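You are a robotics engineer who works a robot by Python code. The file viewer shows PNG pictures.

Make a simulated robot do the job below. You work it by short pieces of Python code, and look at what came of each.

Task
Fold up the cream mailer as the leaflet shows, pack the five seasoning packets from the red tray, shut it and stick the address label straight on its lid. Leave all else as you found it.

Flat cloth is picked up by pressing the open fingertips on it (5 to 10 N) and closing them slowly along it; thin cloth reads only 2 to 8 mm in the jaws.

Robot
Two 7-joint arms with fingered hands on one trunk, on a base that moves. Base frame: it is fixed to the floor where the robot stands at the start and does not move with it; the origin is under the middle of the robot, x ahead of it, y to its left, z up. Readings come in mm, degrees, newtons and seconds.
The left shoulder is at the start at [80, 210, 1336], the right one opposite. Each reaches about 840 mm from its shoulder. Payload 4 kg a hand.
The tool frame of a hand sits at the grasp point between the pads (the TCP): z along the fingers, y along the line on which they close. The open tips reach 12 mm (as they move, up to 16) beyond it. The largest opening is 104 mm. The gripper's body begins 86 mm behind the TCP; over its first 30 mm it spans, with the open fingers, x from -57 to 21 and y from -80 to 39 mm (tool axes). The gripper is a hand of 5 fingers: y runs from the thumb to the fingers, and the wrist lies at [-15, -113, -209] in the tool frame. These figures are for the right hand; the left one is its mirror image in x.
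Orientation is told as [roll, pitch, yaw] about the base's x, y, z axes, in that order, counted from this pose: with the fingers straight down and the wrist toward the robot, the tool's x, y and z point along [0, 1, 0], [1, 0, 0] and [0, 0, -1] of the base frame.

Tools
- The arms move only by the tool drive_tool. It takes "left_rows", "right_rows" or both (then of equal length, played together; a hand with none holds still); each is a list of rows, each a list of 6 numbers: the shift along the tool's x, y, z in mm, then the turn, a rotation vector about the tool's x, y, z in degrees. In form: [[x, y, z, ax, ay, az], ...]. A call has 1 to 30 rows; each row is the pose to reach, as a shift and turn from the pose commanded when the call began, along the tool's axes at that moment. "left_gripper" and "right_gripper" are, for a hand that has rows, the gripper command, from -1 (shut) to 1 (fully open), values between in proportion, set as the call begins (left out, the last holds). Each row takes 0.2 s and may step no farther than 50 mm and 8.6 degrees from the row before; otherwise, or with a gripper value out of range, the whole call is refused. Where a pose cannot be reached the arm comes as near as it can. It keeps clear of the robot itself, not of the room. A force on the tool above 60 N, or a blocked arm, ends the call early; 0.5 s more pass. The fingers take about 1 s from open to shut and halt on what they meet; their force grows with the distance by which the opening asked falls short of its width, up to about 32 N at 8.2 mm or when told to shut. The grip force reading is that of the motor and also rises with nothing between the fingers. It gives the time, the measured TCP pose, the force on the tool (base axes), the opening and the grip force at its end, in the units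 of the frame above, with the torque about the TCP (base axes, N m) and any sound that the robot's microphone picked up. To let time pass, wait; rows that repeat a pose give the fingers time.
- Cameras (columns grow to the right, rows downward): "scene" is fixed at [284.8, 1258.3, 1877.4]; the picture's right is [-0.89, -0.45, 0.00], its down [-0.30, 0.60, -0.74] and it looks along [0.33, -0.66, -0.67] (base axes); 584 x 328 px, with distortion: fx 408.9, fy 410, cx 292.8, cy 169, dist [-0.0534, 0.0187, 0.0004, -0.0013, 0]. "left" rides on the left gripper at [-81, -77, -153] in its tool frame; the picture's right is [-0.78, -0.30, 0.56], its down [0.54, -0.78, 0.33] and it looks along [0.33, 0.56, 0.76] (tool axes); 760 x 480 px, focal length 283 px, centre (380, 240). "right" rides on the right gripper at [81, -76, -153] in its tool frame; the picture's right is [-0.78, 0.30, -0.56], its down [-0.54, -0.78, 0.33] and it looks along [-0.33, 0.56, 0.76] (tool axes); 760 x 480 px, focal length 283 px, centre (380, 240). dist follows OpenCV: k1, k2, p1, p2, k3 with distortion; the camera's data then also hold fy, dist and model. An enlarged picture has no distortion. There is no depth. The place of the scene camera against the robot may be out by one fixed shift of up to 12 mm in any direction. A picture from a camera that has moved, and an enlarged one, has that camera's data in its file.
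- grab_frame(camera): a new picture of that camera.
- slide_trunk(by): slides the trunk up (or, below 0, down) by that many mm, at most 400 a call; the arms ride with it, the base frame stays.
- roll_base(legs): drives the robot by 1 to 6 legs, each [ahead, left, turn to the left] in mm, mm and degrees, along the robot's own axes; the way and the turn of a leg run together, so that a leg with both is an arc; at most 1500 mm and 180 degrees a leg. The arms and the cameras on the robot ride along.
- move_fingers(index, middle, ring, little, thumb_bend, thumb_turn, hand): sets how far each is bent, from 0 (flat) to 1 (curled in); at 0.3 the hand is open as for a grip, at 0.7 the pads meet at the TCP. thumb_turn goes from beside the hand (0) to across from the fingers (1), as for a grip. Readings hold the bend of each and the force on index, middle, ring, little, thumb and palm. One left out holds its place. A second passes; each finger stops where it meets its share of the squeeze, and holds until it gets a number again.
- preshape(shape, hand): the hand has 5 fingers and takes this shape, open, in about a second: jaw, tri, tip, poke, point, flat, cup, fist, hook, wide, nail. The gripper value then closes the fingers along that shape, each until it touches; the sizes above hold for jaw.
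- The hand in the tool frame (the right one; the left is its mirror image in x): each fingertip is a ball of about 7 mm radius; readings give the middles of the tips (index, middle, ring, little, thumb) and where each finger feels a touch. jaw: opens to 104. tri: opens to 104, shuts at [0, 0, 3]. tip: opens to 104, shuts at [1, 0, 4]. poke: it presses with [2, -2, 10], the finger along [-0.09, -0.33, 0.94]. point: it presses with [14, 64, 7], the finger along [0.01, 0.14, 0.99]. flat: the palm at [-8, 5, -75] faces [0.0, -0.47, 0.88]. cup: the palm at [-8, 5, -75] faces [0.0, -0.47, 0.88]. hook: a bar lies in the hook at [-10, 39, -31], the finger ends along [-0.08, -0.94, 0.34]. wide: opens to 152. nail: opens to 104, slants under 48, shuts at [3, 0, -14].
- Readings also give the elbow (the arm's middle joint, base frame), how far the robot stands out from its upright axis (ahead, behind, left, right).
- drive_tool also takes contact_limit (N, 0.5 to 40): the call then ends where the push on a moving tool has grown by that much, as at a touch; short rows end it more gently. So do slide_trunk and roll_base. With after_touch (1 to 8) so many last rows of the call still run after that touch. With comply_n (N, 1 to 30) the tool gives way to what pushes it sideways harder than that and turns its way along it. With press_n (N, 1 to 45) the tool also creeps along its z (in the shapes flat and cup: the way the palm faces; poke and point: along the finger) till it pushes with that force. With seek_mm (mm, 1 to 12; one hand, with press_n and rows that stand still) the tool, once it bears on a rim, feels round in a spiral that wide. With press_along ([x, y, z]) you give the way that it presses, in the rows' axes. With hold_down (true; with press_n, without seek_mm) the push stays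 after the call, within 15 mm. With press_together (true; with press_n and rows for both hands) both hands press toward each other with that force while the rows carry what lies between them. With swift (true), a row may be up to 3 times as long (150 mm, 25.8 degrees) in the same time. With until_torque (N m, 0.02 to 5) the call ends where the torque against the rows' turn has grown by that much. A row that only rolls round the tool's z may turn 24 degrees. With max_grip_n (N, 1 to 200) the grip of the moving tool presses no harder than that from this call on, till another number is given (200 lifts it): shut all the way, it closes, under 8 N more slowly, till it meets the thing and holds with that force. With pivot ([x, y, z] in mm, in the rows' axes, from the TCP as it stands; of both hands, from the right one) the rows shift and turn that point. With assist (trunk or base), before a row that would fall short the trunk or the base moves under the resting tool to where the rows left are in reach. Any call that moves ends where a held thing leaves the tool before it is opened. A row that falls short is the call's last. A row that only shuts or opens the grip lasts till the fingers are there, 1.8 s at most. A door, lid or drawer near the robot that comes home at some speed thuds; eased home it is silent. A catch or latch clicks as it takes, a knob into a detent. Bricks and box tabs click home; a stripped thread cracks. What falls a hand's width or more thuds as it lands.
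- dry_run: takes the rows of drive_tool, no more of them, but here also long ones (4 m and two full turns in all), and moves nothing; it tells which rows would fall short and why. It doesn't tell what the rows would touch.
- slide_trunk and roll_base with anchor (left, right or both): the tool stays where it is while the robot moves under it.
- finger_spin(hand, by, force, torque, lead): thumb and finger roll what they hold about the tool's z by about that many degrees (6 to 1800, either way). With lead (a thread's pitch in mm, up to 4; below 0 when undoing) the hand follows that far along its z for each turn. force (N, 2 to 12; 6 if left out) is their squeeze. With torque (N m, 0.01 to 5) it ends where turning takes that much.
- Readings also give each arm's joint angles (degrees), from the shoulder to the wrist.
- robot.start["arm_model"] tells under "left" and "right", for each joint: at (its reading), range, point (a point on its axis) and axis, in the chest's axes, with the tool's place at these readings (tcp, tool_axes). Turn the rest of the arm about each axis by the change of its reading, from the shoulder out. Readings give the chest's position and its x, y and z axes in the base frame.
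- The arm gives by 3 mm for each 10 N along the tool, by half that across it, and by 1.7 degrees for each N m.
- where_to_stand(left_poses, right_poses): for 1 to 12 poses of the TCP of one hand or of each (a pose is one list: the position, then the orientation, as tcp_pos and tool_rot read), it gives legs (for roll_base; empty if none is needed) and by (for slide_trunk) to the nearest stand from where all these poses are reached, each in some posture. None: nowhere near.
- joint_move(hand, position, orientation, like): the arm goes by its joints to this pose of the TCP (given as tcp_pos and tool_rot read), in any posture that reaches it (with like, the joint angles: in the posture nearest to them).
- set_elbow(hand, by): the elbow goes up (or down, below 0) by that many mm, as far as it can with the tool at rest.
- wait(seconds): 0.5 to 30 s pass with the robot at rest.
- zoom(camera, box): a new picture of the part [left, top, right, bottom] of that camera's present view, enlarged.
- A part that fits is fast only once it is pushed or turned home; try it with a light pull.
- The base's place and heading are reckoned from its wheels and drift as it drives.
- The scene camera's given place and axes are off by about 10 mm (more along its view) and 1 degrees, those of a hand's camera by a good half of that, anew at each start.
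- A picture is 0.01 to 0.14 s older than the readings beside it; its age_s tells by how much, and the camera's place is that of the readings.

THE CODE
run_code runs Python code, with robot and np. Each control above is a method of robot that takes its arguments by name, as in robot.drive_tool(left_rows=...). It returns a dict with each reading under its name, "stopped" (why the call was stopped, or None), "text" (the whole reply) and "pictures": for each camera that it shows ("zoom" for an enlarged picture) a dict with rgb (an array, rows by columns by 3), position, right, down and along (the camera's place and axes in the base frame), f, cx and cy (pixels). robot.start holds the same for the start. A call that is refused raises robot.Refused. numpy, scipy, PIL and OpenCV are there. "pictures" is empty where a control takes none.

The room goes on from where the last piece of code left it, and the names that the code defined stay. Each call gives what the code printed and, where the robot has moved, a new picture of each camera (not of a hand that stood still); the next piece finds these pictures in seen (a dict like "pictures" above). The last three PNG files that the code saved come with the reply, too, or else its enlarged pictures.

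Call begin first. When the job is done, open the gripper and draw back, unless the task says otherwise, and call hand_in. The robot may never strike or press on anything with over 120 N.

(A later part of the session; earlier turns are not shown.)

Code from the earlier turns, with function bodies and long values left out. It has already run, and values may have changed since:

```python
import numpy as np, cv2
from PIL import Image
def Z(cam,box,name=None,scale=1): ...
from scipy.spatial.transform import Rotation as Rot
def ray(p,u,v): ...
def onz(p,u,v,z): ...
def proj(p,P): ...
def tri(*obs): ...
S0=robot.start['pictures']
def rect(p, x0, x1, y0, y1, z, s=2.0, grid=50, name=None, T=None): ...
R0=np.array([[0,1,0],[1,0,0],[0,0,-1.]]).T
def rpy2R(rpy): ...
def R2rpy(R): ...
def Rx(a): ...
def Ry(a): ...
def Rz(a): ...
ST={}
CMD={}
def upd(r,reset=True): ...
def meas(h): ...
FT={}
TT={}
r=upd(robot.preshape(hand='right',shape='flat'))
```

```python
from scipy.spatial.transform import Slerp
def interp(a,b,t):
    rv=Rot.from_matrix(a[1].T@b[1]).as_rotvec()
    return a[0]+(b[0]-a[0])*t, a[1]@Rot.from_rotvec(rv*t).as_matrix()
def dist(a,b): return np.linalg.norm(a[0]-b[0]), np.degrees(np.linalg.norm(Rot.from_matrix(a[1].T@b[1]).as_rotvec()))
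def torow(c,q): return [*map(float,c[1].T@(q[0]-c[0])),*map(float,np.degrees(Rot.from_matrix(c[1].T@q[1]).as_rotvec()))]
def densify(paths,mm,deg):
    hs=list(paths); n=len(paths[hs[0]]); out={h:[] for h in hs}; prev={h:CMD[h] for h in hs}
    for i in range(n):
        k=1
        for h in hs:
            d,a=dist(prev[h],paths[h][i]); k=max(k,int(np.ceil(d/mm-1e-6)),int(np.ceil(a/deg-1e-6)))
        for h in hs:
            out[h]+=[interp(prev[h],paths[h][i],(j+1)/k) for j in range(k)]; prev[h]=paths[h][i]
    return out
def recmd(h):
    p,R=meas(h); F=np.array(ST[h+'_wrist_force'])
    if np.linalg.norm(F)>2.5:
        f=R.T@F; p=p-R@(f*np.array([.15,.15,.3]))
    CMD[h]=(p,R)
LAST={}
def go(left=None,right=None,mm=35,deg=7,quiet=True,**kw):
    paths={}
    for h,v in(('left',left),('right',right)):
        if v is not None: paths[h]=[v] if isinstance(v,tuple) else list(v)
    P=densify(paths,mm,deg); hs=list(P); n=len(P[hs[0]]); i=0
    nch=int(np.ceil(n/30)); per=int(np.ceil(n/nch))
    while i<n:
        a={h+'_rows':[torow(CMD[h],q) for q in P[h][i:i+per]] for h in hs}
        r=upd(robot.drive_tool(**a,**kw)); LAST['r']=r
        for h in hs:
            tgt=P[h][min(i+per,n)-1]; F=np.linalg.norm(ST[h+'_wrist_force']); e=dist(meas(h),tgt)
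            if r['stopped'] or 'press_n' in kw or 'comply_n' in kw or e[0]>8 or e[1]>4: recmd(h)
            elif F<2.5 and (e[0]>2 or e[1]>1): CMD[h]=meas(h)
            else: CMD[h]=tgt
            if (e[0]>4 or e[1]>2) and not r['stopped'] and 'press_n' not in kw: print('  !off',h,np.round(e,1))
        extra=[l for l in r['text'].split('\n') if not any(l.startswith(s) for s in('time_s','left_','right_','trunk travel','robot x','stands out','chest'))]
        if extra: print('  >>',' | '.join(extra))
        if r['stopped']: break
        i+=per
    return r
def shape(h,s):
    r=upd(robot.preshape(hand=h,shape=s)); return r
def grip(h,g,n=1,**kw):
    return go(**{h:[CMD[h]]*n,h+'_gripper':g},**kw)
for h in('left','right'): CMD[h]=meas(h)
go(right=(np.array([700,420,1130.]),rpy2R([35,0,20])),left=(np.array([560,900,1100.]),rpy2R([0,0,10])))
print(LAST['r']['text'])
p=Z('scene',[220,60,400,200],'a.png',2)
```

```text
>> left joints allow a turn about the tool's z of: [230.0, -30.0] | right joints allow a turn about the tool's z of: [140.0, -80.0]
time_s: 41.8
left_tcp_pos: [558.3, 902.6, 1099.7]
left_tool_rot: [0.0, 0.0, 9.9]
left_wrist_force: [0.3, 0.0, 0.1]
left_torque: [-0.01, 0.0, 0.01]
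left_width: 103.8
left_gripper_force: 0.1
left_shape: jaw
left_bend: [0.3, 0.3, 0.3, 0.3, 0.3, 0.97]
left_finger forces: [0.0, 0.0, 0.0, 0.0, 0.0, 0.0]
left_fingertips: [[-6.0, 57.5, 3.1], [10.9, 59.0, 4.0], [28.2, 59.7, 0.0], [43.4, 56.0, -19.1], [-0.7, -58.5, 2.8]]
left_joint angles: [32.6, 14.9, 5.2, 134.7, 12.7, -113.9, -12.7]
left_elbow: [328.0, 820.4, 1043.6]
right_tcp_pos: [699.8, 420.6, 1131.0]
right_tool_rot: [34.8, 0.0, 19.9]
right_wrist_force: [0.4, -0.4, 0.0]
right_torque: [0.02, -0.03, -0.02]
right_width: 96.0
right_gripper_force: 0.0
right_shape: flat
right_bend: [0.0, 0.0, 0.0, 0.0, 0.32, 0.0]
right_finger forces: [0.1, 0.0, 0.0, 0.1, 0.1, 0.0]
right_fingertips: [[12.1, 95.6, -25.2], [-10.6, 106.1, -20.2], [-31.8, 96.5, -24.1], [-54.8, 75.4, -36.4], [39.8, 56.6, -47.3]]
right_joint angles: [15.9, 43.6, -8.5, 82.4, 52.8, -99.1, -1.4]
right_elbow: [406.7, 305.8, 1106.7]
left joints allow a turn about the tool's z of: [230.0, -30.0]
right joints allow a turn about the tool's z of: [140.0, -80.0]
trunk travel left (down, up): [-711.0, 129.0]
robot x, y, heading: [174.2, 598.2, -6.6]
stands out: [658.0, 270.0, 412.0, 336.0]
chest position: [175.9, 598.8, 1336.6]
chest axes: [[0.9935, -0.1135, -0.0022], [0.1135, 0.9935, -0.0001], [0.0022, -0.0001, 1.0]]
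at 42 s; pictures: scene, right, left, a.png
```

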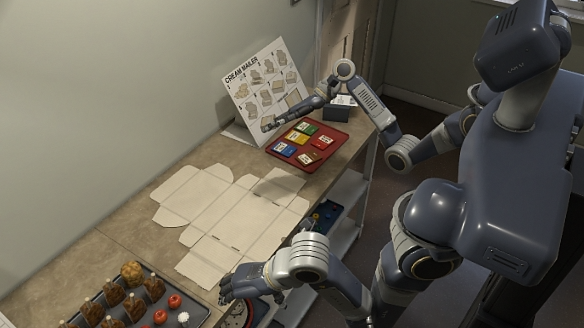

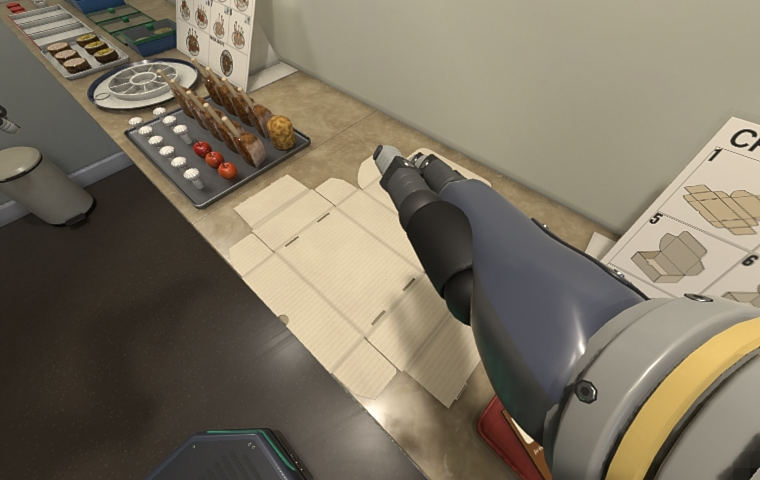

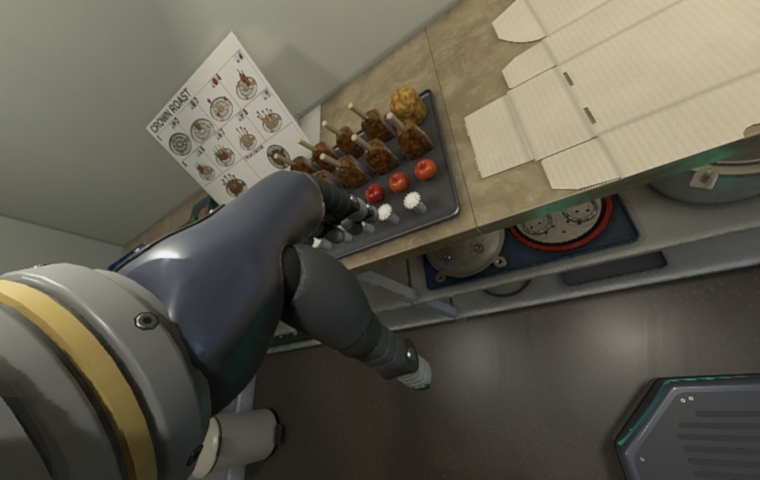

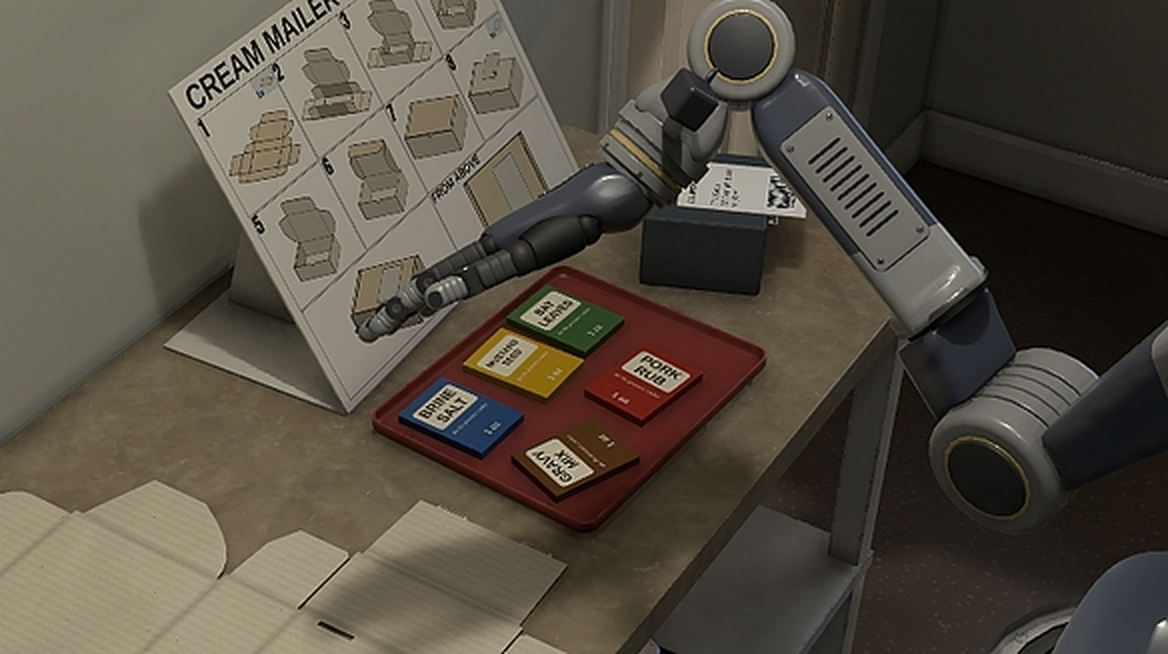

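```python
def toolview(h,plane='yz',s=1.6,box=(250,70,350,145)):
    p=Z('scene',list(box)); tp,R=meas(h)
    # image right = -y(tool) ; image down = +z
    T=lambda P: tp+np.stack([np.zeros(len(P)),P[:,1],-P[:,0]],1)@R.T
    im=rect(p,-40,170,-110,130,0,s,20,None,T)
    for t in ST[h+'_fingertips']:
        # project the tip onto the plane along the view
        X=tp+R@np.array(t); d=X-p['position']; k=((tp-p['position'])@R[:,0])/(d@R[:,0]); Y=R.T@(p['position']+k*d-tp)
        cv2.circle(im,(int((130-Y[1])*s),int((170+Y[2])*s)),int(7*s),(255,0,0),1)
    return im
ims=[];SH={}
for s_,g in [('flat',None),('cup',None),('point',None),('poke',None),('hook',None),('fist',None),('jaw',None),('jaw',-1),('tip',None),('tip',-1),('nail',-0.3),('nail',-1)]:
    shape('right',s_)
    if g is not None: grip('right',g,3)
    SH[s_,g]=np.array(ST['right_fingertips']); print(s_,g,ST['right_fingertips'],ST['right_width'],ST['right_bend'])
    im=toolview('right'); cv2.putText(im,f'{s_} {g}',(40,320),0,0.7,(255,255,255),2); ims.append(im)
Image.fromarray(np.vstack([np.hstack(ims[0:3]),np.hstack(ims[3:6])])).save('a.png')
Image.fromarray(np.vstack([np.hstack(ims[6:9]),np.hstack(ims[9:12])])).save('b.png')
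```

```text
flat None [[12.1, 95.6, -25.2], [-10.6, 106.1, -20.2], [-31.8, 96.5, -24.1], [-54.8, 75.4, -36.4], [39.8, 56.6, -47.3]] 96.0 [0.0, 0.0, 0.0, 0.0, 0.32, 0.0]
cup None [[18.0, 99.7, -28.6], [-10.4, 107.0, -20.2], [-37.5, 101.2, -27.5], [-63.9, 76.6, -40.1], [51.7, 43.3, -36.3]] 59.2 [0.0, 0.0, 0.0, 0.0, 0.33, 0.16]
point None [[13.9, 67.0, -1.8], [-10.4, -8.7, -51.9], [-24.1, -9.6, -57.0], [-37.7, -10.5, -61.2], [19.7, 32.7, -27.1]] 0.0 [0.26, 0.97, 0.96, 0.96, 0.99, 0.59]
poke None [[1.1, 6.5, 5.6], [-9.1, -2.7, -41.9], [-25.6, -7.4, -51.1], [-38.6, -10.3, -58.1], [11.7, 0.3, -37.6]] 0.0 [0.66, 0.9, 0.92, 0.93, 1.0, 0.94]
hook None [[8.5, 33.5, -17.0], [-9.4, 37.3, -9.6], [-28.5, 33.8, -14.7], [-47.9, 25.3, -27.7], [49.4, 49.4, -42.9]] 40.1 [0.58, 0.52, 0.55, 0.63, 0.35, 0.17]
fist None [[6.1, -5.4, -56.7], [-10.3, -6.6, -55.1], [-24.4, -10.6, -59.5], [-37.3, -10.8, -61.6], [20.7, 22.3, -19.6]] 0.1 [1.0, 0.98, 0.98, 0.96, 0.88, 0.64]
jaw None [[6.1, 53.1, 3.1], [-11.0, 51.1, 4.8], [-27.3, 54.9, 1.4], [-44.0, 49.5, -15.0], [1.7, -57.0, 3.0]] 95.2 [0.33, 0.36, 0.33, 0.39, 0.33, 0.96]
  >> right joints allow a turn about the tool's z of: [140.0, -80.0]
jaw -1 [[6.4, -0.9, 1.8], [-12.6, 2.2, 2.7], [-28.5, 5.0, 0.6], [-42.5, 5.6, -11.8], [-2.5, 4.4, -2.2]] 0.1 [0.72, 0.71, 0.71, 0.71, 0.77, 1.0]
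tip None [[1.8, 56.1, 2.8], [-8.0, -5.0, -43.9], [-25.3, -7.5, -52.5], [-36.3, -9.0, -57.4], [-0.2, -55.7, 3.8]] 93.8 [0.32, 0.91, 0.93, 0.93, 0.3, 0.98]
  >> right joints allow a turn about the tool's z of: [140.0, -80.0]
tip -1 [[-0.7, 21.3, 3.7], [-8.7, -4.5, -47.3], [-24.8, -6.8, -55.1], [-35.8, -8.4, -61.7], [0.6, -9.3, 2.6]] 17.4 [0.58, 0.93, 0.95, 0.96, 0.69, 1.0]
  >> right joints allow a turn about the tool's z of: [140.0, -80.0]
nail -0.3 [[3.0, 25.0, -14.8], [-8.4, -4.5, -46.1], [-24.8, -6.8, -55.1], [-35.8, -8.4, -61.7], [2.1, -26.3, -14.4]] 36.1 [0.67, 0.93, 0.95, 0.96, 0.47, 1.0]
  >> right joints allow a turn about the tool's z of: [140.0, -80.0]
nail -1 [[3.9, 3.2, -13.1], [-9.1, -4.1, -49.8], [-24.5, -7.2, -58.3], [-35.9, -7.9, -64.1], [3.1, -6.8, -15.7]] 0.2 [0.77, 0.95, 0.97, 0.98, 0.51, 1.0]
at 73 s; pictures: scene, right, a.png, b.png
```

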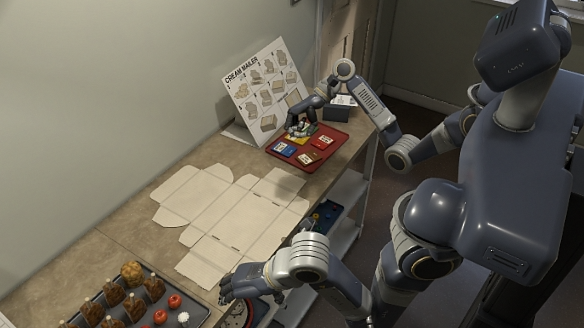

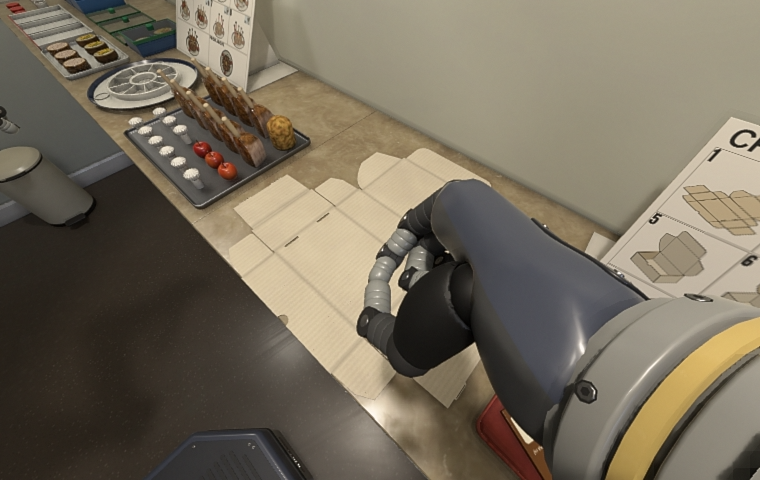

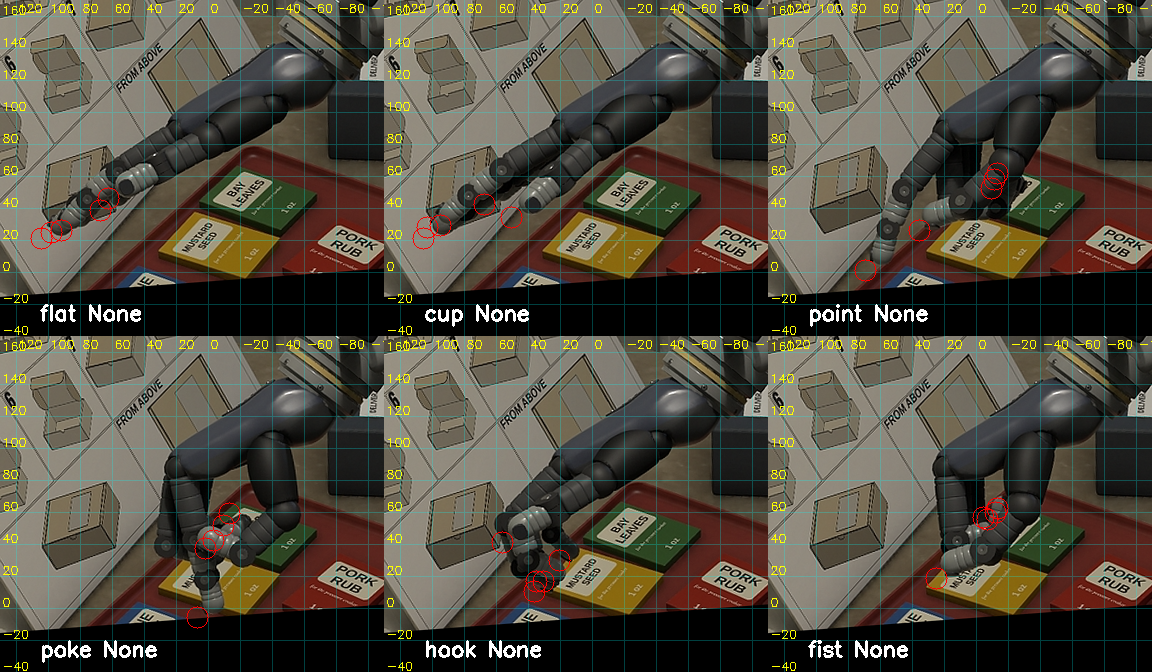

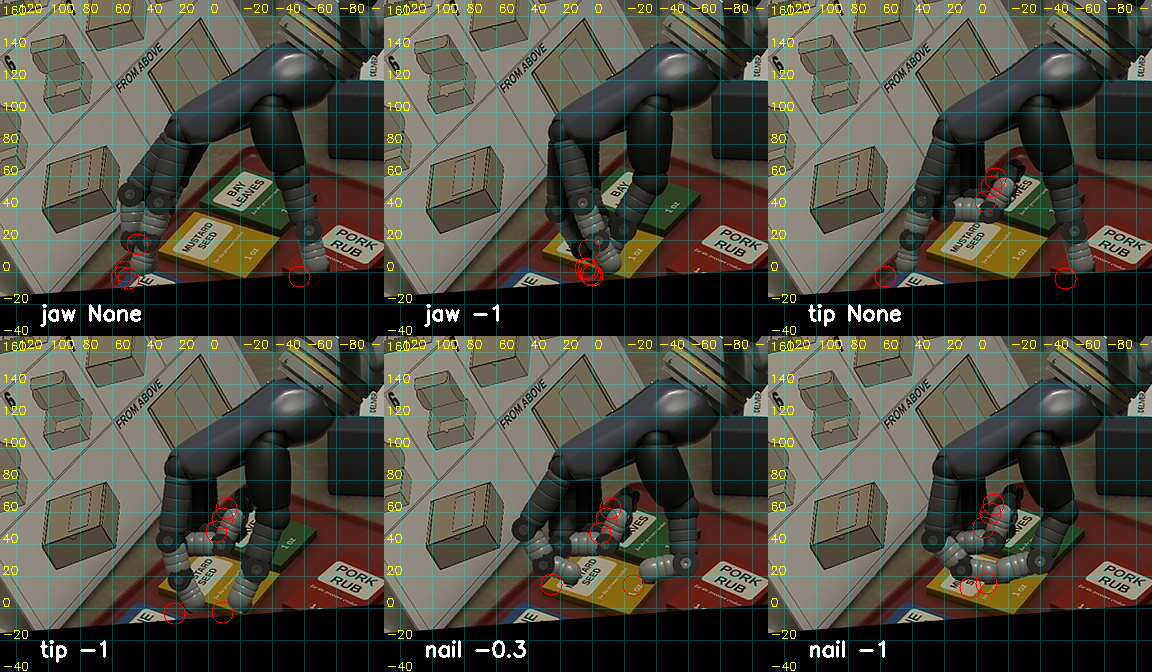

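```python
shape('right','point'); shape('left','point')
go(left=(np.array([600,820,1130.]),rpy2R([0,0,-6])),right=(np.array([560,330,1130.]),rpy2R([0,0,-6])))
r=upd(robot.roll_base(legs=[[115,0,0.6]])); print(r['robot x, y, heading'],r['stopped'])
for h in('left','right'): CMD[h]=meas(h)
def pic(cam): 
    p=robot.grab_frame(camera=cam)['pictures'][cam]
    if cam!='scene': p['tool']=meas(cam)
    return p
VIEWS=[]
for h in('left','right'):
    p=pic(h);VIEWS.append((h,p)); tp,R=p['tool']
    print(h,R.T@(p['position']-tp), np.round(R.T@np.stack([p['right'],p['down'],p['along']],1),3).tolist())
```

```text
>> left joints allow a turn about the tool's z of: [220.0, -20.0] | right joints allow a turn about the tool's z of: [10.0, -220.0]
[287.5, 585.2, -5.8] None
left [ -81.3  -78.4 -154.7] [[-0.776, 0.534, 0.335], [-0.296, -0.778, 0.554], [0.557, 0.331, 0.762]]
right [  82.4  -75.9 -152. ] [[-0.775, -0.536, -0.335], [0.296, -0.776, 0.557], [-0.558, 0.333, 0.76]]
at 81 s; pictures: scene, right, left
```

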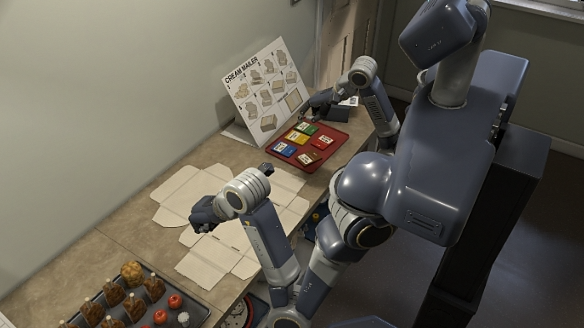

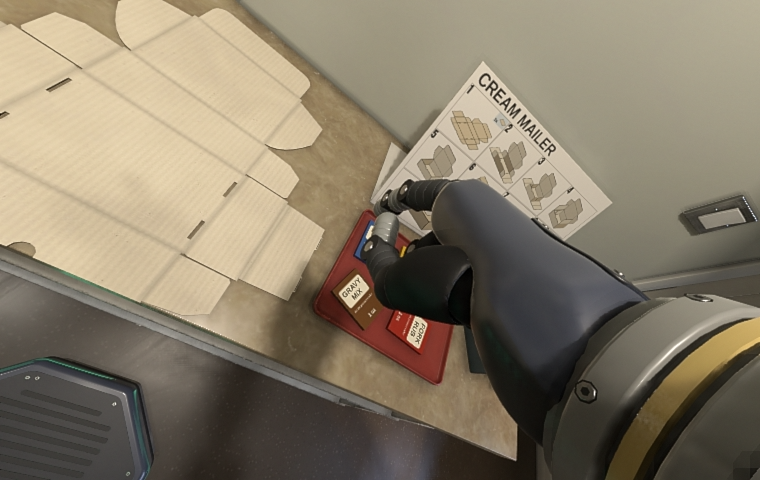

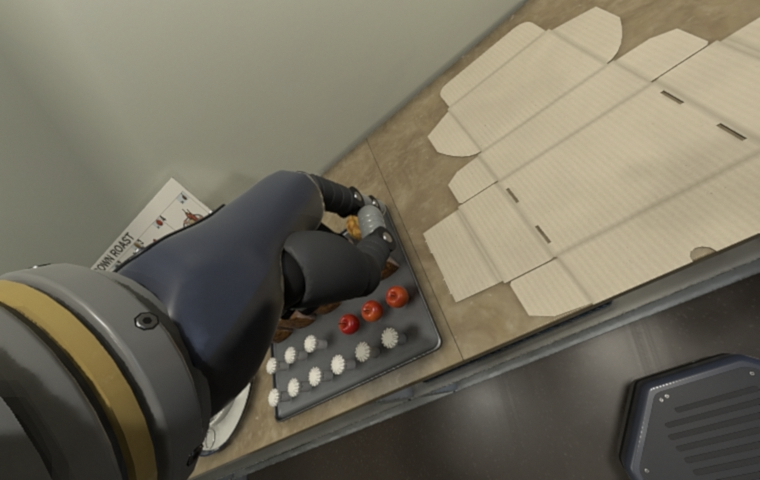

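```python
from scipy.optimize import least_squares
AM=robot.start['arm_model']
def fk(h,q,pts=False):
    m=AM[h]; R=np.eye(3); t=np.zeros(3); out=[]
    for i in range(7):
        a=np.array(m['axis'][i]); a=a/np.linalg.norm(a); c=np.array(m['point'][i])
        out.append(R@c+t)
        Ri=Rot.from_rotvec(a*np.radians(q[i]-m['at'][i])).as_matrix()
        t=R@(c-Ri@c)+t; R=R@Ri
    p=R@np.array(m['tcp'])+t; Rt=R@np.array(m['tool_axes']).T
    C=np.array(ST['chest axes']).T; c0=np.array(ST['chest position'])
    if pts: return C@p+c0,C@Rt,np.array(out)@C.T+c0
    return C@p+c0,C@Rt
for h in('left','right'):
    p,R,pts=fk(h,ST[h+'_joint angles'],True); print(p,R2rpy(R),ST[h+'_tcp_pos'],ST[h+'_tool_rot'],pts[3],ST[h+'_elbow'])
def ik(h,pose,q0=None,dz=0):
    q0=np.array(ST[h+'_joint angles'] if q0 is None else q0,float); rg=np.array(AM[h]['range'])
    q0=np.clip(q0,rg[:,0]+1,rg[:,1]-1)
    def f(q):
        p,R=fk(h,q); return np.r_[p+[0,0,dz]-pose[0],200*Rot.from_matrix(R.T@pose[1]).as_rotvec(),0.01*(q-q0)]
    s=least_squares(f,q0,bounds=(rg[:,0],rg[:,1]),max_nfev=60)
    return s.x,float(np.linalg.norm(s.fun[:6]))
TO=np.array([665,563,865.]); TR=Rz(-6)
def T2B(P): return np.array(P,float)@TR.T+TO
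def B2T(P): return (np.array(P,float)-TO)@TR
def PT(pos,rpy=(0,0,0),tip=(0,0,0),R=None):
    R=TR@(rpy2R(rpy) if R is None else R); return (T2B(pos)-R@np.array(tip,float),R)
def tips(h):
    p,R=meas(h); return B2T(p+np.array(ST[h+'_fingertips'])@R.T)
def show(*hs):
    for h in hs or('left','right'):
        p,R=meas(h); print(h,'tcp',B2T(p),'rpy',R2rpy(TR.T@R),'F',np.array(ST[h+'_wrist_force'])@TR,'ff',ST[h+'_finger forces'],'w',ST[h+'_width'],'\n    tips',tips(h).round(1).tolist(),'q',ST[h+'_joint angles'])
a=rect(VIEWS[0][1],-50,550,-300,300,0,1.0,50,None,T2B);b=rect(VIEWS[1][1],-50,550,-300,300,0,1.0,50,None,T2B)
Image.fromarray(np.hstack([a,b])).save('a.png');show()
```

```text
[ 712.1  811.3 1130.8] [-0.2 -0.3 -5. ] [715.1, 809.9, 1129.8] [-0.2, -0.2, -5.0] [ 481.5  883.4 1066.6] [480.2, 883.1, 1065.0]
[ 674.   321.9 1129.7] [-0.2 -0.  -5.3] [674.4, 320.5, 1129.2] [-0.1, 0.2, -5.2] [ 437.7  270.1 1068.3] [437.7, 269.2, 1065.6]
left tcp [ 24.  250.8 264.8] rpy [-0.2 -0.2  1. ] F [ 0.9 -0.8 -0.3] ff [0.1, 0.0, 0.1, 0.0, 0.0, 0.1] w 0.0 
    tips [[85.4, 238.7, 262.8], [17.1, 260.2, 322.3], [14.1, 275.6, 327.9], [13.4, 288.6, 331.5], [55.7, 233.9, 292.1]] q [47.7, 29.2, -31.8, 130.6, 25.6, -115.0, 6.2]
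right tcp [  34.7 -240.2  264.2] rpy [-0.1  0.2  0.8] F [-0.1  0.1 -0.5] ff [0.0, 0.0, 0.1, 0.0, 0.0, 0.0] w 0.2 
    tips [[96.5, -224.8, 264.2], [28.0, -249.7, 322.2], [24.9, -264.8, 326.8], [25.6, -277.3, 331.4], [65.1, -223.0, 290.5]] q [37.4, 29.7, -32.9, 129.8, 19.4, -115.4, 11.3]
at 81 s; pictures: a.png
```

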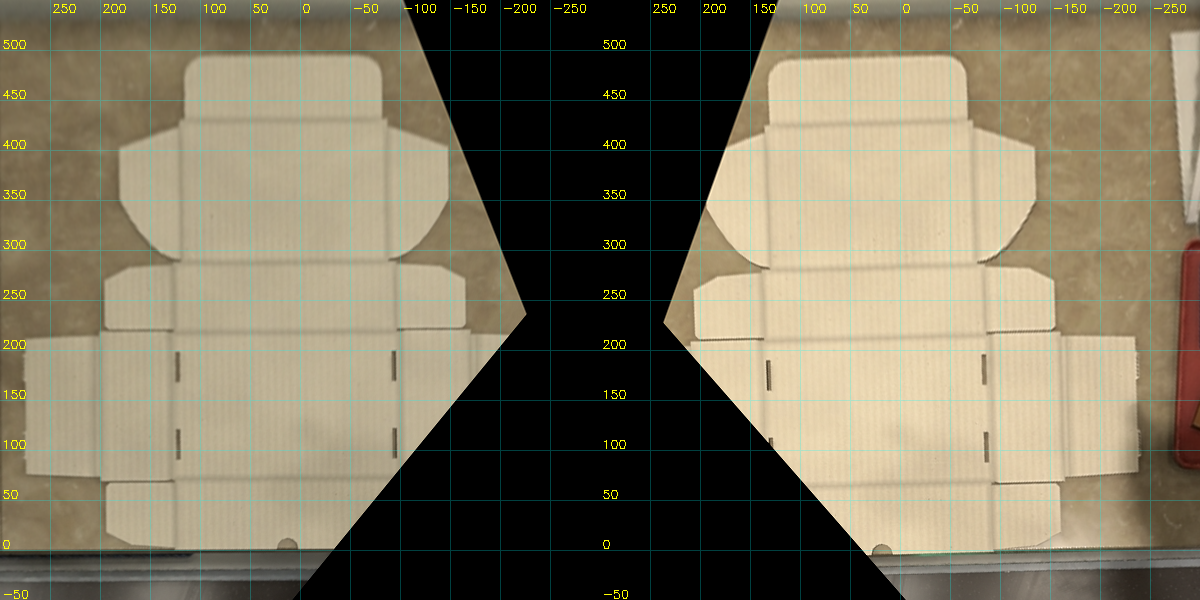

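```python
def park(h):
    s=1 if h=='left' else -1
    return PT([20,250*s,240],[0,0,0])
def survey(h,lst):
    s=1 if h=='left' else -1
    for pos,rpy in lst:
        pose=PT([pos[0],pos[1]*-s,pos[2]],[rpy[0]*-s,rpy[1],rpy[2]*-s])
        q,e=ik(h,pose)
        if e>3: print('skip',pos,rpy,e); continue
        go(**{h:pose}); upd(robot.wait(seconds=0.5))
        p=pic(h); VIEWS.append((h,p))
    go(**{h:park(h)})
L=[([60,-150,200],[0,0,0]),([80,-100,160],[20,10,0]),([150,-80,180],[15,25,10]),([220,-60,200],[10,20,30]),([130,-40,150],[10,0,50]),([150,0,170],[25,10,20]),([60,20,150],[0,10,20]),([100,-120,130],[35,-10,0]),([250,-120,150],[25,10,15])]
go(left=park('left'),right=park('right'))
import io,contextlib
with contextlib.redirect_stdout(io.StringIO()) as f:
    survey('right',L); survey('left',L)
print([l for l in f.getvalue().split('\n') if 'joints allow' not in l],len(VIEWS))
ims=[cv2.resize(p['rgb'],(304,192),interpolation=cv2.INTER_AREA) for h,p in VIEWS]
while len(ims)%4: ims.append(ims[0]*0)
Image.fromarray(np.vstack([np.hstack(ims[i:i+4]) for i in range(0,len(ims),4)])).save('a.png')
```

```text
>> left joints allow a turn about the tool's z of: [220.0, -20.0] | right joints allow a turn about the tool's z of: [20.0, -230.0]
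[''] 20
at 122 s; pictures: scene, right, left, a.png
```

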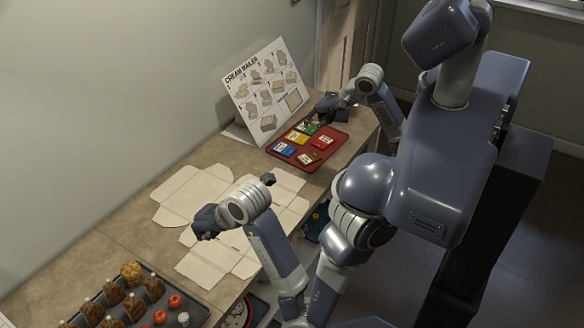

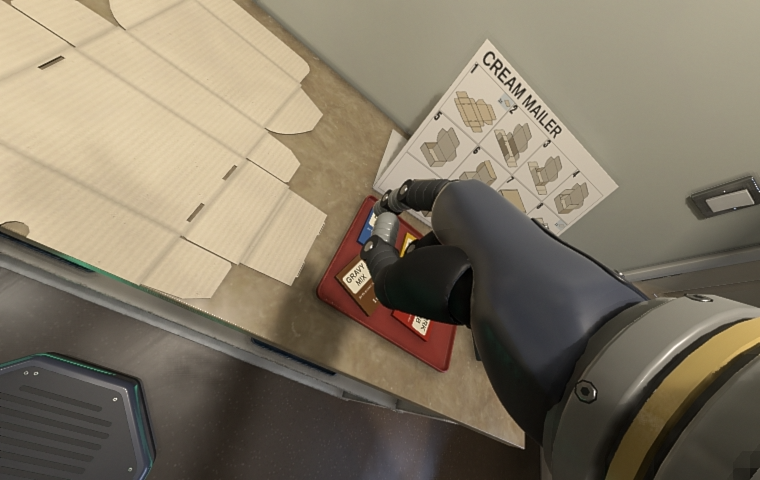

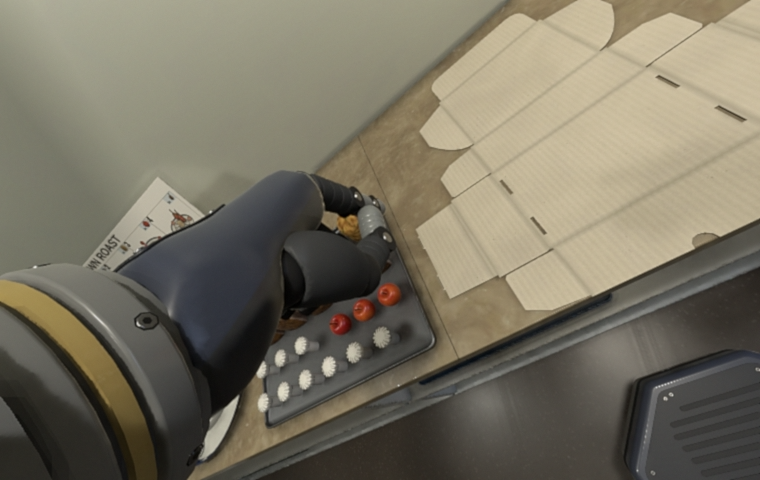

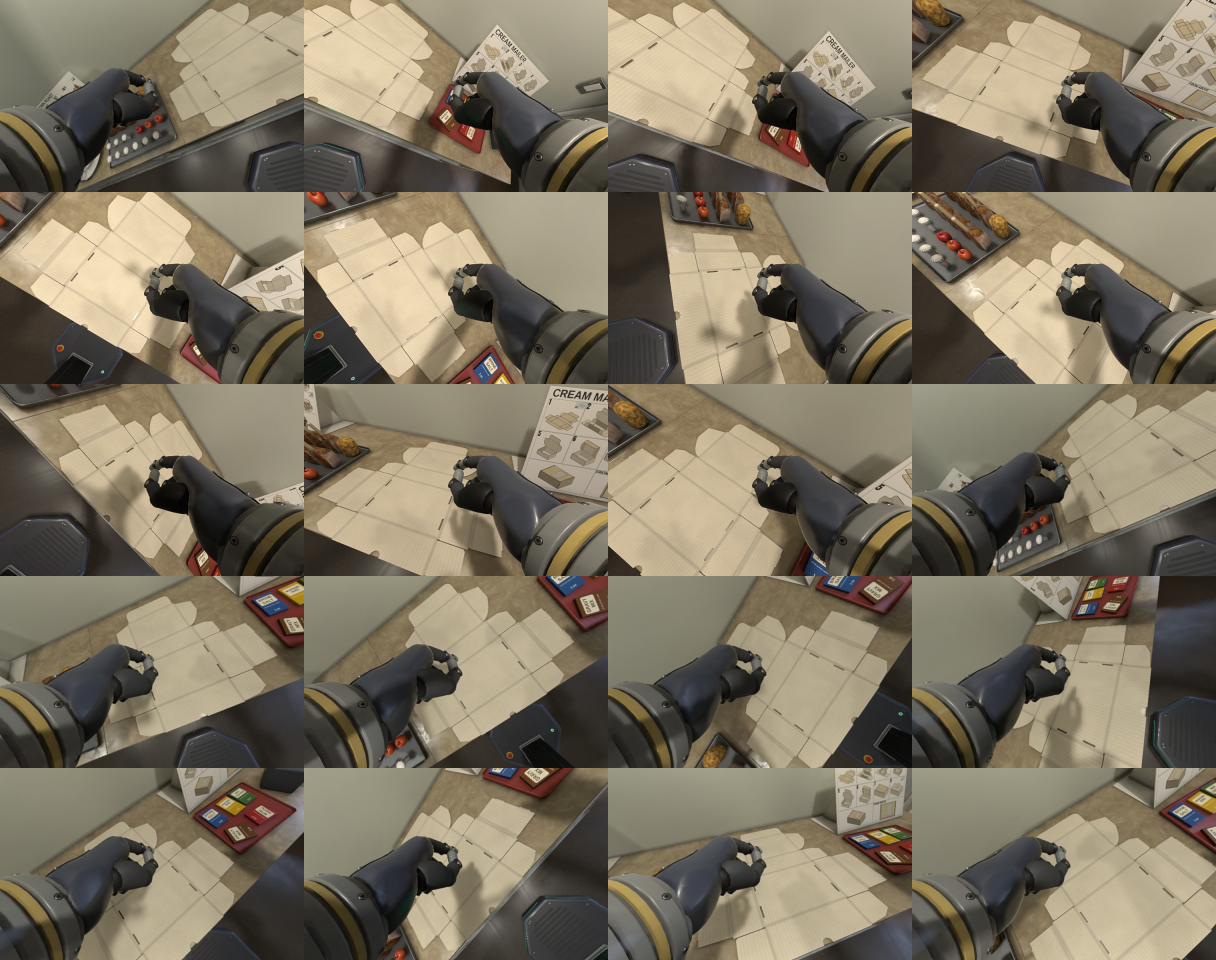

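```python
FE=np.array([[184,122],[106,122],[184,-94],[106,-94],[5,12],[70,195],[77,275],[212,275],[221,196],[270,196],[290,122],[402,180],[430,121],[485,110],[485,-77],[432,-86],[404,-147],[290,-92],[270,-164],[222,-165],[215,-245],[80,-248],[70,-163],[20,-162],[69,127],[221,127],[222,-98],[71,-98],[20,194]],float)
def handmask(h):
    m=np.zeros((480,760),np.uint8)
    poly=np.array([[352,250],[365,195],[470,170],[520,195],[650,285],[760,290],[760,480],[520,480],[450,335],[370,320]])
    if h=='left': poly=poly*[-1,1]+[760,0]
    cv2.fillPoly(m,[poly.astype(np.int32)],1); return m
HM={h:handmask(h) for h in('left','right')}
def vis(h,p,X,r):
    uv=proj(p,T2B([[X[0]+a,X[1]+b,0] for a in(-r,0,r) for b in(-r,0,r)]))
    if (uv<2).any() or (uv[:,0]>757).any() or (uv[:,1]>477).any(): return 0
    if HM[h][uv[:,1].astype(int),uv[:,0].astype(int)].any(): return 0
    J=np.stack([uv[7]-uv[1],uv[5]-uv[3]]); return np.linalg.svd(J)[1][1]/(2*r)
def patch(p,X,r,s=2):
    g=cv2.cvtColor(rect(p,X[0]-r,X[0]+r,X[1]-r,X[1]+r,0,s,0,None,T2B),cv2.COLOR_RGB2GRAY).astype(np.float32)
    g=np.log(g+5); return cv2.GaussianBlur(g,(0,0),1.2)-cv2.GaussianBlur(g,(0,0),8)
def matchall(VW,FE,sr=16):
    OB=[]
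    for j,X in enumerate(FE):
        sc=[vis(h,p,X,24) for h,p in VW]; i0=int(np.argmax(sc))
        if sc[i0]==0: continue
        t=patch(VW[i0][1],X,22)
        for i,(h,p) in enumerate(VW):
            if sc[i]<0.35: continue
            m=cv2.matchTemplate(patch(p,X,22+sr),t,cv2.TM_CCOEFF_NORMED); _,mx,_,(c,r_)=cv2.minMaxLoc(m)
            if mx<0.65 or c in(0,m.shape[1]-1) or r_ in(0,m.shape[0]-1): continue
            dc=(m[r_,c-1]-m[r_,c+1])/2/(m[r_,c-1]-2*mx+m[r_,c+1]); dr=(m[r_-1,c]-m[r_+1,c])/2/(m[r_-1,c]-2*mx+m[r_+1,c])
            Y=[X[0]+sr-(r_+dr)/2,X[1]+sr-(c+dc)/2,0]
            OB.append((i,j,proj(p,T2B(Y))[0],mx))
    return OB
OB=matchall(VIEWS,FE); print(len(OB))
def corr(p,c):
    A=np.stack([p['right'],p['down'],p['along']],1); q=dict(p)
    U,_,Vt=np.linalg.svd(A); A=U@Vt
    q['position']=p['position']+A@c[:3]; A=A@Rot.from_rotvec(np.radians(c[3:6])).as_matrix()
    q['right'],q['down'],q['along']=A.T; return q
nV=len(VIEWS);nF=len(FE)
def unpack(x): return {'left':x[:6],'right':x[6:12]},x[12:12+3*nF].reshape(-1,3),x[12+3*nF:].reshape(-1,6)
def res(x):
    C,X,D=unpack(x); out=[]
    for i,(h,p) in enumerate(VIEWS):
        o=[b for b in OB if b[0]==i]
        if not o: continue
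        q=corr(p,C[h]+D[i]); out.append(((proj(q,T2B(X[[b[1] for b in o]]))-np.array([b[2] for b in o]))/0.5).ravel())
    out+= [x[:12]/np.array([5,5,5,.7,.7,.7]*2),(D/np.array([.7,.7,.7,.1,.1,.1])).ravel(),(X[:,2]-X[:4,2].mean())/4,((X[:,:2]-FE)/30).ravel()]
    return np.concatenate(out)
x0=np.r_[np.zeros(12),np.c_[FE,np.zeros(nF)].ravel(),np.zeros(6*nV)]
s=least_squares(res,x0,loss='soft_l1',max_nfev=30); C,X,D=unpack(s.x)
print({k:v.round(2).tolist() for k,v in C.items()}); print(X.round(1).tolist()); print(np.median(np.abs(s.fun[:2*len(OB)]))*.5, D.std(0).round(2).tolist())
```

```text
291
{'left': [-1.9, 8.09, -4.99, 0.16, -0.19, -0.21], 'right': [6.34, 0.49, -3.08, -0.75, 0.14, 0.63]}
[[179.6, 129.4, -1.8], [105.8, 130.2, -2.0], [182.4, -100.6, -2.1], [103.4, -99.3, -2.0], [3.9, 18.5, -2.6], [61.8, 200.3, -2.6], [82.2, 274.3, -2.4], [216.1, 270.5, -2.1], [216.6, 204.4, -1.9], [273.7, 189.9, -2.2], [292.8, 114.9, -1.9], [409.2, 171.8, -1.7], [433.6, 111.5, -2.0], [486.0, 119.1, -1.7], [486.0, -89.2, -0.8], [432.6, -80.9, -2.2], [404.1, -143.1, -2.2], [287.2, -87.0, -1.7], [267.4, -160.6, -2.3], [220.1, -172.9, -2.3], [212.2, -254.1, -2.6], [77.3, -245.1, -2.6], [66.7, -170.2, -2.5], [15.6, -157.9, -3.3], [60.9, 132.3, -2.2], [216.9, 134.5, -2.3], [220.9, -104.9, -2.4], [73.0, -105.6, -2.2], [22.7, 192.5, -3.1]]
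0.06274396382139003 [0.33, 0.38, 0.74, 0.04, 0.04, 0.04]
at 122 s; pictures: none, as the robot has not moved
```

```python
CC=C
def pic(cam):
    p=robot.grab_frame(camera=cam)['pictures'][cam]
    return corr(p,CC[cam]) if cam in CC else p
def Z(cam,box,name=None,scale=1):
    p=robot.zoom(camera=cam, box=[int(b) for b in box])['pictures']['zoom']
    if name:
        im=Image.fromarray(p['rgb'])
        if scale!=1: im=im.resize((int(im.width*scale),int(im.height*scale)),Image.LANCZOS)
        im.save(name)
    return corr(p,CC[cam]) if cam in CC else p
VC=[(h,corr(p,C[h]+D[i])) for i,(h,p) in enumerate(VIEWS)]
def comp(VW,x0,x1,y0,y1,z,s):
    acc=0;ws=0
    for h,p in VW:
        q=dict(p); m=(1-cv2.dilate(HM[h],np.ones((15,15),np.uint8))).astype(np.float32); m[:3]=0;m[-3:]=0;m[:,:3]=0;m[:,-3:]=0
        m=cv2.GaussianBlur(m,(0,0),4)**4
        q['rgb']=np.stack([m]*3,-1); w=rect(q,x0,x1,y0,y1,z,s,0,None,T2B).clip(0,1)
        im=rect(p,x0,x1,y0,y1,z,s,0,None,T2B).astype(np.float32)
        acc=acc+im*w; ws=ws+w
    return (acc/(ws+1e-6)).clip(0,255).astype(np.uint8)
im=comp([v for v in VC if v[0]=='right'],-20,520,-270,300,-2.1,2)
Image.fromarray(im).save('a.png'); TOP=im
```

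```text
at 122 s; pictures: a.png
```

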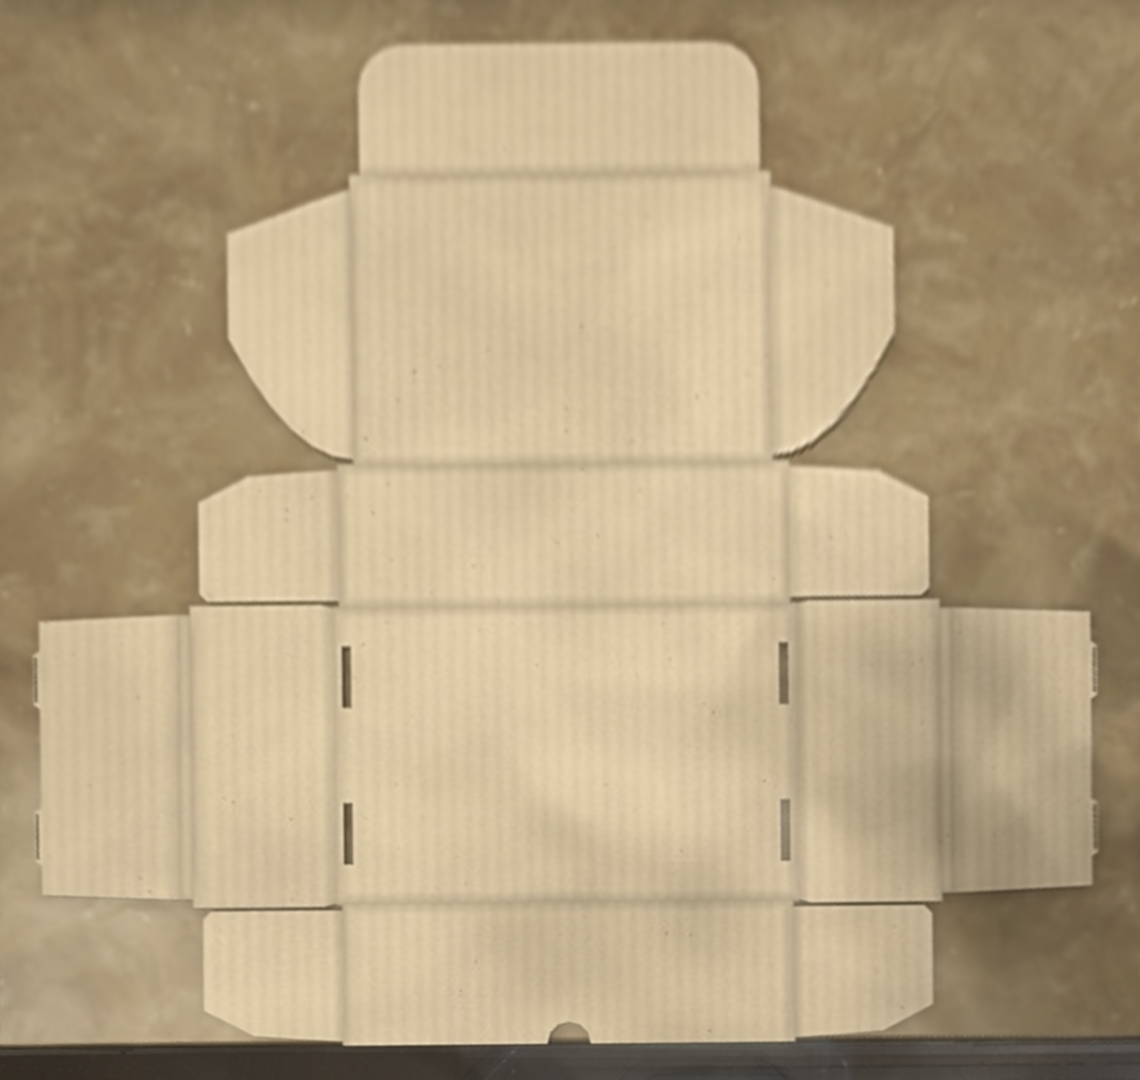

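```python
TO=T2B([143.5,17,-4.5]); TR=Rz(-6+0.52)
im=comp([v for v in VC if v[0]=='right'],-160,370,-280,10,2.4,3.5)
ov=im.copy()
for x in range(-150,370,10): cv2.line(im,(0,int((370-x)*3.5)),(12 if x%50 else 30,int((370-x)*3.5)),(255,0,0),1)
g=cv2.cvtColor(ov,cv2.COLOR_RGB2GRAY).astype(float)
from scipy.signal import find_peaks
def prof(a,x0,sgn):
    a=cv2.GaussianBlur(a.reshape(-1,1),(0,0),1.5).ravel(); d=np.gradient(a)
    print('  dark',[round(x0+sgn*i/3.5,1) for i in find_peaks(-a,prominence=4)[0]],'edges',[round(x0+sgn*i/3.5,1) for i in find_peaks(abs(d),height=2.2,prominence=1.5)[0]])
print('along x'); prof(g[:,int(30*3.5):int(90*3.5)].mean(1),370,-1)
for nm,xa,xb in[('front',-120,-85),('base',-15,15),('slot',30,50),('back',85,120),('lid',215,255),('tuck',295,325)]:
    print(nm); prof(g[int((370-xb)*3.5):int((370-xa)*3.5)].mean(0),10,-1)
for nm,ya,yb in[('outer',-180,-125),('inner',-255,-245),('slot',-110,-108)]:
    print(nm); prof(g[:,int((10-yb)*3.5):int((10-ya)*3.5)].mean(1),370,-1)
Z('right',[230,190,350,300],'a.png',1.5)
Z('right',[0,190,220,320],'b.png',1.5)
Z('right',[220,60,360,200],'c.png',1.5);
```

```text
along x
  dark [np.float64(289.7), np.float64(145.1), np.float64(74.0), np.float64(20.3), np.float64(-74.0), np.float64(-141.7)] edges [np.float64(355.1), np.float64(-145.1)]
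front
  dark [np.float64(5.7), np.float64(-2.0), np.float64(-9.7), np.float64(-17.4), np.float64(-25.1), np.float64(-32.6), np.float64(-40.3), np.float64(-48.6), np.float64(-55.4), np.float64(-63.1), np.float64(-70.9), np.float64(-78.3), np.float64(-85.7), np.float64(-93.7), np.float64(-101.1), np.float64(-112.9), np.float64(-122.0), np.float64(-129.7), np.float64(-137.4), np.float64(-168.3), np.float64(-175.4), np.float64(-183.7), np.float64(-218.6)] edges [np.float64(-182.0)]
base
  dark [np.float64(3.4), np.float64(-4.9), np.float64(-12.3), np.float64(-19.7), np.float64(-27.1), np.float64(-35.1), np.float64(-42.9), np.float64(-58.3), np.float64(-66.0), np.float64(-73.1), np.float64(-81.1), np.float64(-104.6), np.float64(-115.7), np.float64(-125.4), np.float64(-156.0), np.float64(-163.7), np.float64(-171.4), np.float64(-186.6), np.float64(-192.9), np.float64(-206.0), np.float64(-236.9), np.float64(-244.3), np.float64(-251.7), np.float64(-264.3)] edges [np.float64(-262.6)]
slot
  dark [np.float64(2.9), np.float64(-4.0), np.float64(-11.7), np.float64(-19.7), np.float64(-27.1), np.float64(-35.1), np.float64(-42.9), np.float64(-50.0), np.float64(-58.0), np.float64(-65.4), np.float64(-73.1), np.float64(-88.9), np.float64(-96.6), np.float64(-103.4), np.float64(-108.3), np.float64(-116.0), np.float64(-125.1), np.float64(-132.6), np.float64(-156.6), np.float64(-163.4), np.float64(-171.4), np.float64(-186.6), np.float64(-193.4), np.float64(-206.3), np.float64(-214.0), np.float64(-252.0), np.float64(-259.7)] edges [np.float64(-106.6), np.float64(-111.1), np.float64(-263.4), np.float64(-266.0)]
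back
  dark [np.float64(4.0), np.float64(-3.4), np.float64(-11.4), np.float64(-18.9), np.float64(-26.6), np.float64(-34.3), np.float64(-42.0), np.float64(-49.7), np.float64(-57.1), np.float64(-65.1), np.float64(-72.6), np.float64(-80.6), np.float64(-88.0), np.float64(-96.0), np.float64(-103.4), np.float64(-111.4), np.float64(-125.1), np.float64(-132.6), np.float64(-140.3), np.float64(-148.0), np.float64(-155.7), np.float64(-163.4), np.float64(-171.1), np.float64(-178.3), np.float64(-183.7), np.float64(-203.7)] edges [np.float64(-182.0)]
lid
  dark [np.float64(5.7), np.float64(-2.0), np.float64(-9.7), np.float64(-17.1), np.float64(-24.9), np.float64(-32.3), np.float64(-40.3), np.float64(-48.0), np.float64(-56.0), np.float64(-63.4), np.float64(-70.9), np.float64(-78.6), np.float64(-86.6), np.float64(-94.3), np.float64(-103.1), np.float64(-116.0), np.float64(-123.4), np.float64(-131.4), np.float64(-146.6), np.float64(-161.4), np.float64(-168.0)] edges [np.float64(-166.0)]
tuck
  dark [np.float64(2.0), np.float64(-5.4), np.float64(-13.4), np.float64(-21.1), np.float64(-28.9), np.float64(-36.3), np.float64(-44.3), np.float64(-51.7), np.float64(-59.4), np.float64(-66.9), np.float64(-74.9), np.float64(-101.4), np.float64(-170.6), np.float64(-191.4), np.float64(-260.9)] edges [np.float64(-99.4)]
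outer
  dark [np.float64(303.7), np.float64(144.0), np.float64(82.6), np.float64(76.6), np.float64(-21.4), np.float64(-76.6), np.float64(-82.0), np.float64(-144.9), np.float64(-157.7)] edges [np.float64(141.1), np.float64(77.7), np.float64(75.4), np.float64(-75.4), np.float64(-77.4), np.float64(-142.3), np.float64(-145.7)]
inner
  dark [np.float64(357.4), np.float64(326.6), np.float64(266.6), np.float64(158.3), np.float64(112.6), np.float64(97.4), np.float64(70.9), np.float64(-62.9), np.float64(-70.3), np.float64(-129.4), np.float64(-145.7)] edges [np.float64(69.1), np.float64(-68.9), np.float64(-144.3), np.float64(-148.0), np.float64(-152.3)]
slot
  dark [np.float64(361.7), np.float64(327.1), np.float64(303.1), np.float64(285.1), np.float64(271.4), np.float64(183.4), np.float64(147.4), np.float64(94.6), np.float64(74.0), np.float64(59.1), np.float64(52.9), np.float64(25.7), np.float64(16.9), np.float64(-25.1), np.float64(-53.4), np.float64(-74.0), np.float64(-137.7)] edges [np.float64(281.7), np.float64(149.1), np.float64(146.0), np.float64(54.6), np.float64(52.0), np.float64(23.7), np.float64(-23.7), np.float64(-54.6), np.float64(-144.9)]
at 122 s; pictures: a.png, b.png, c.png
```

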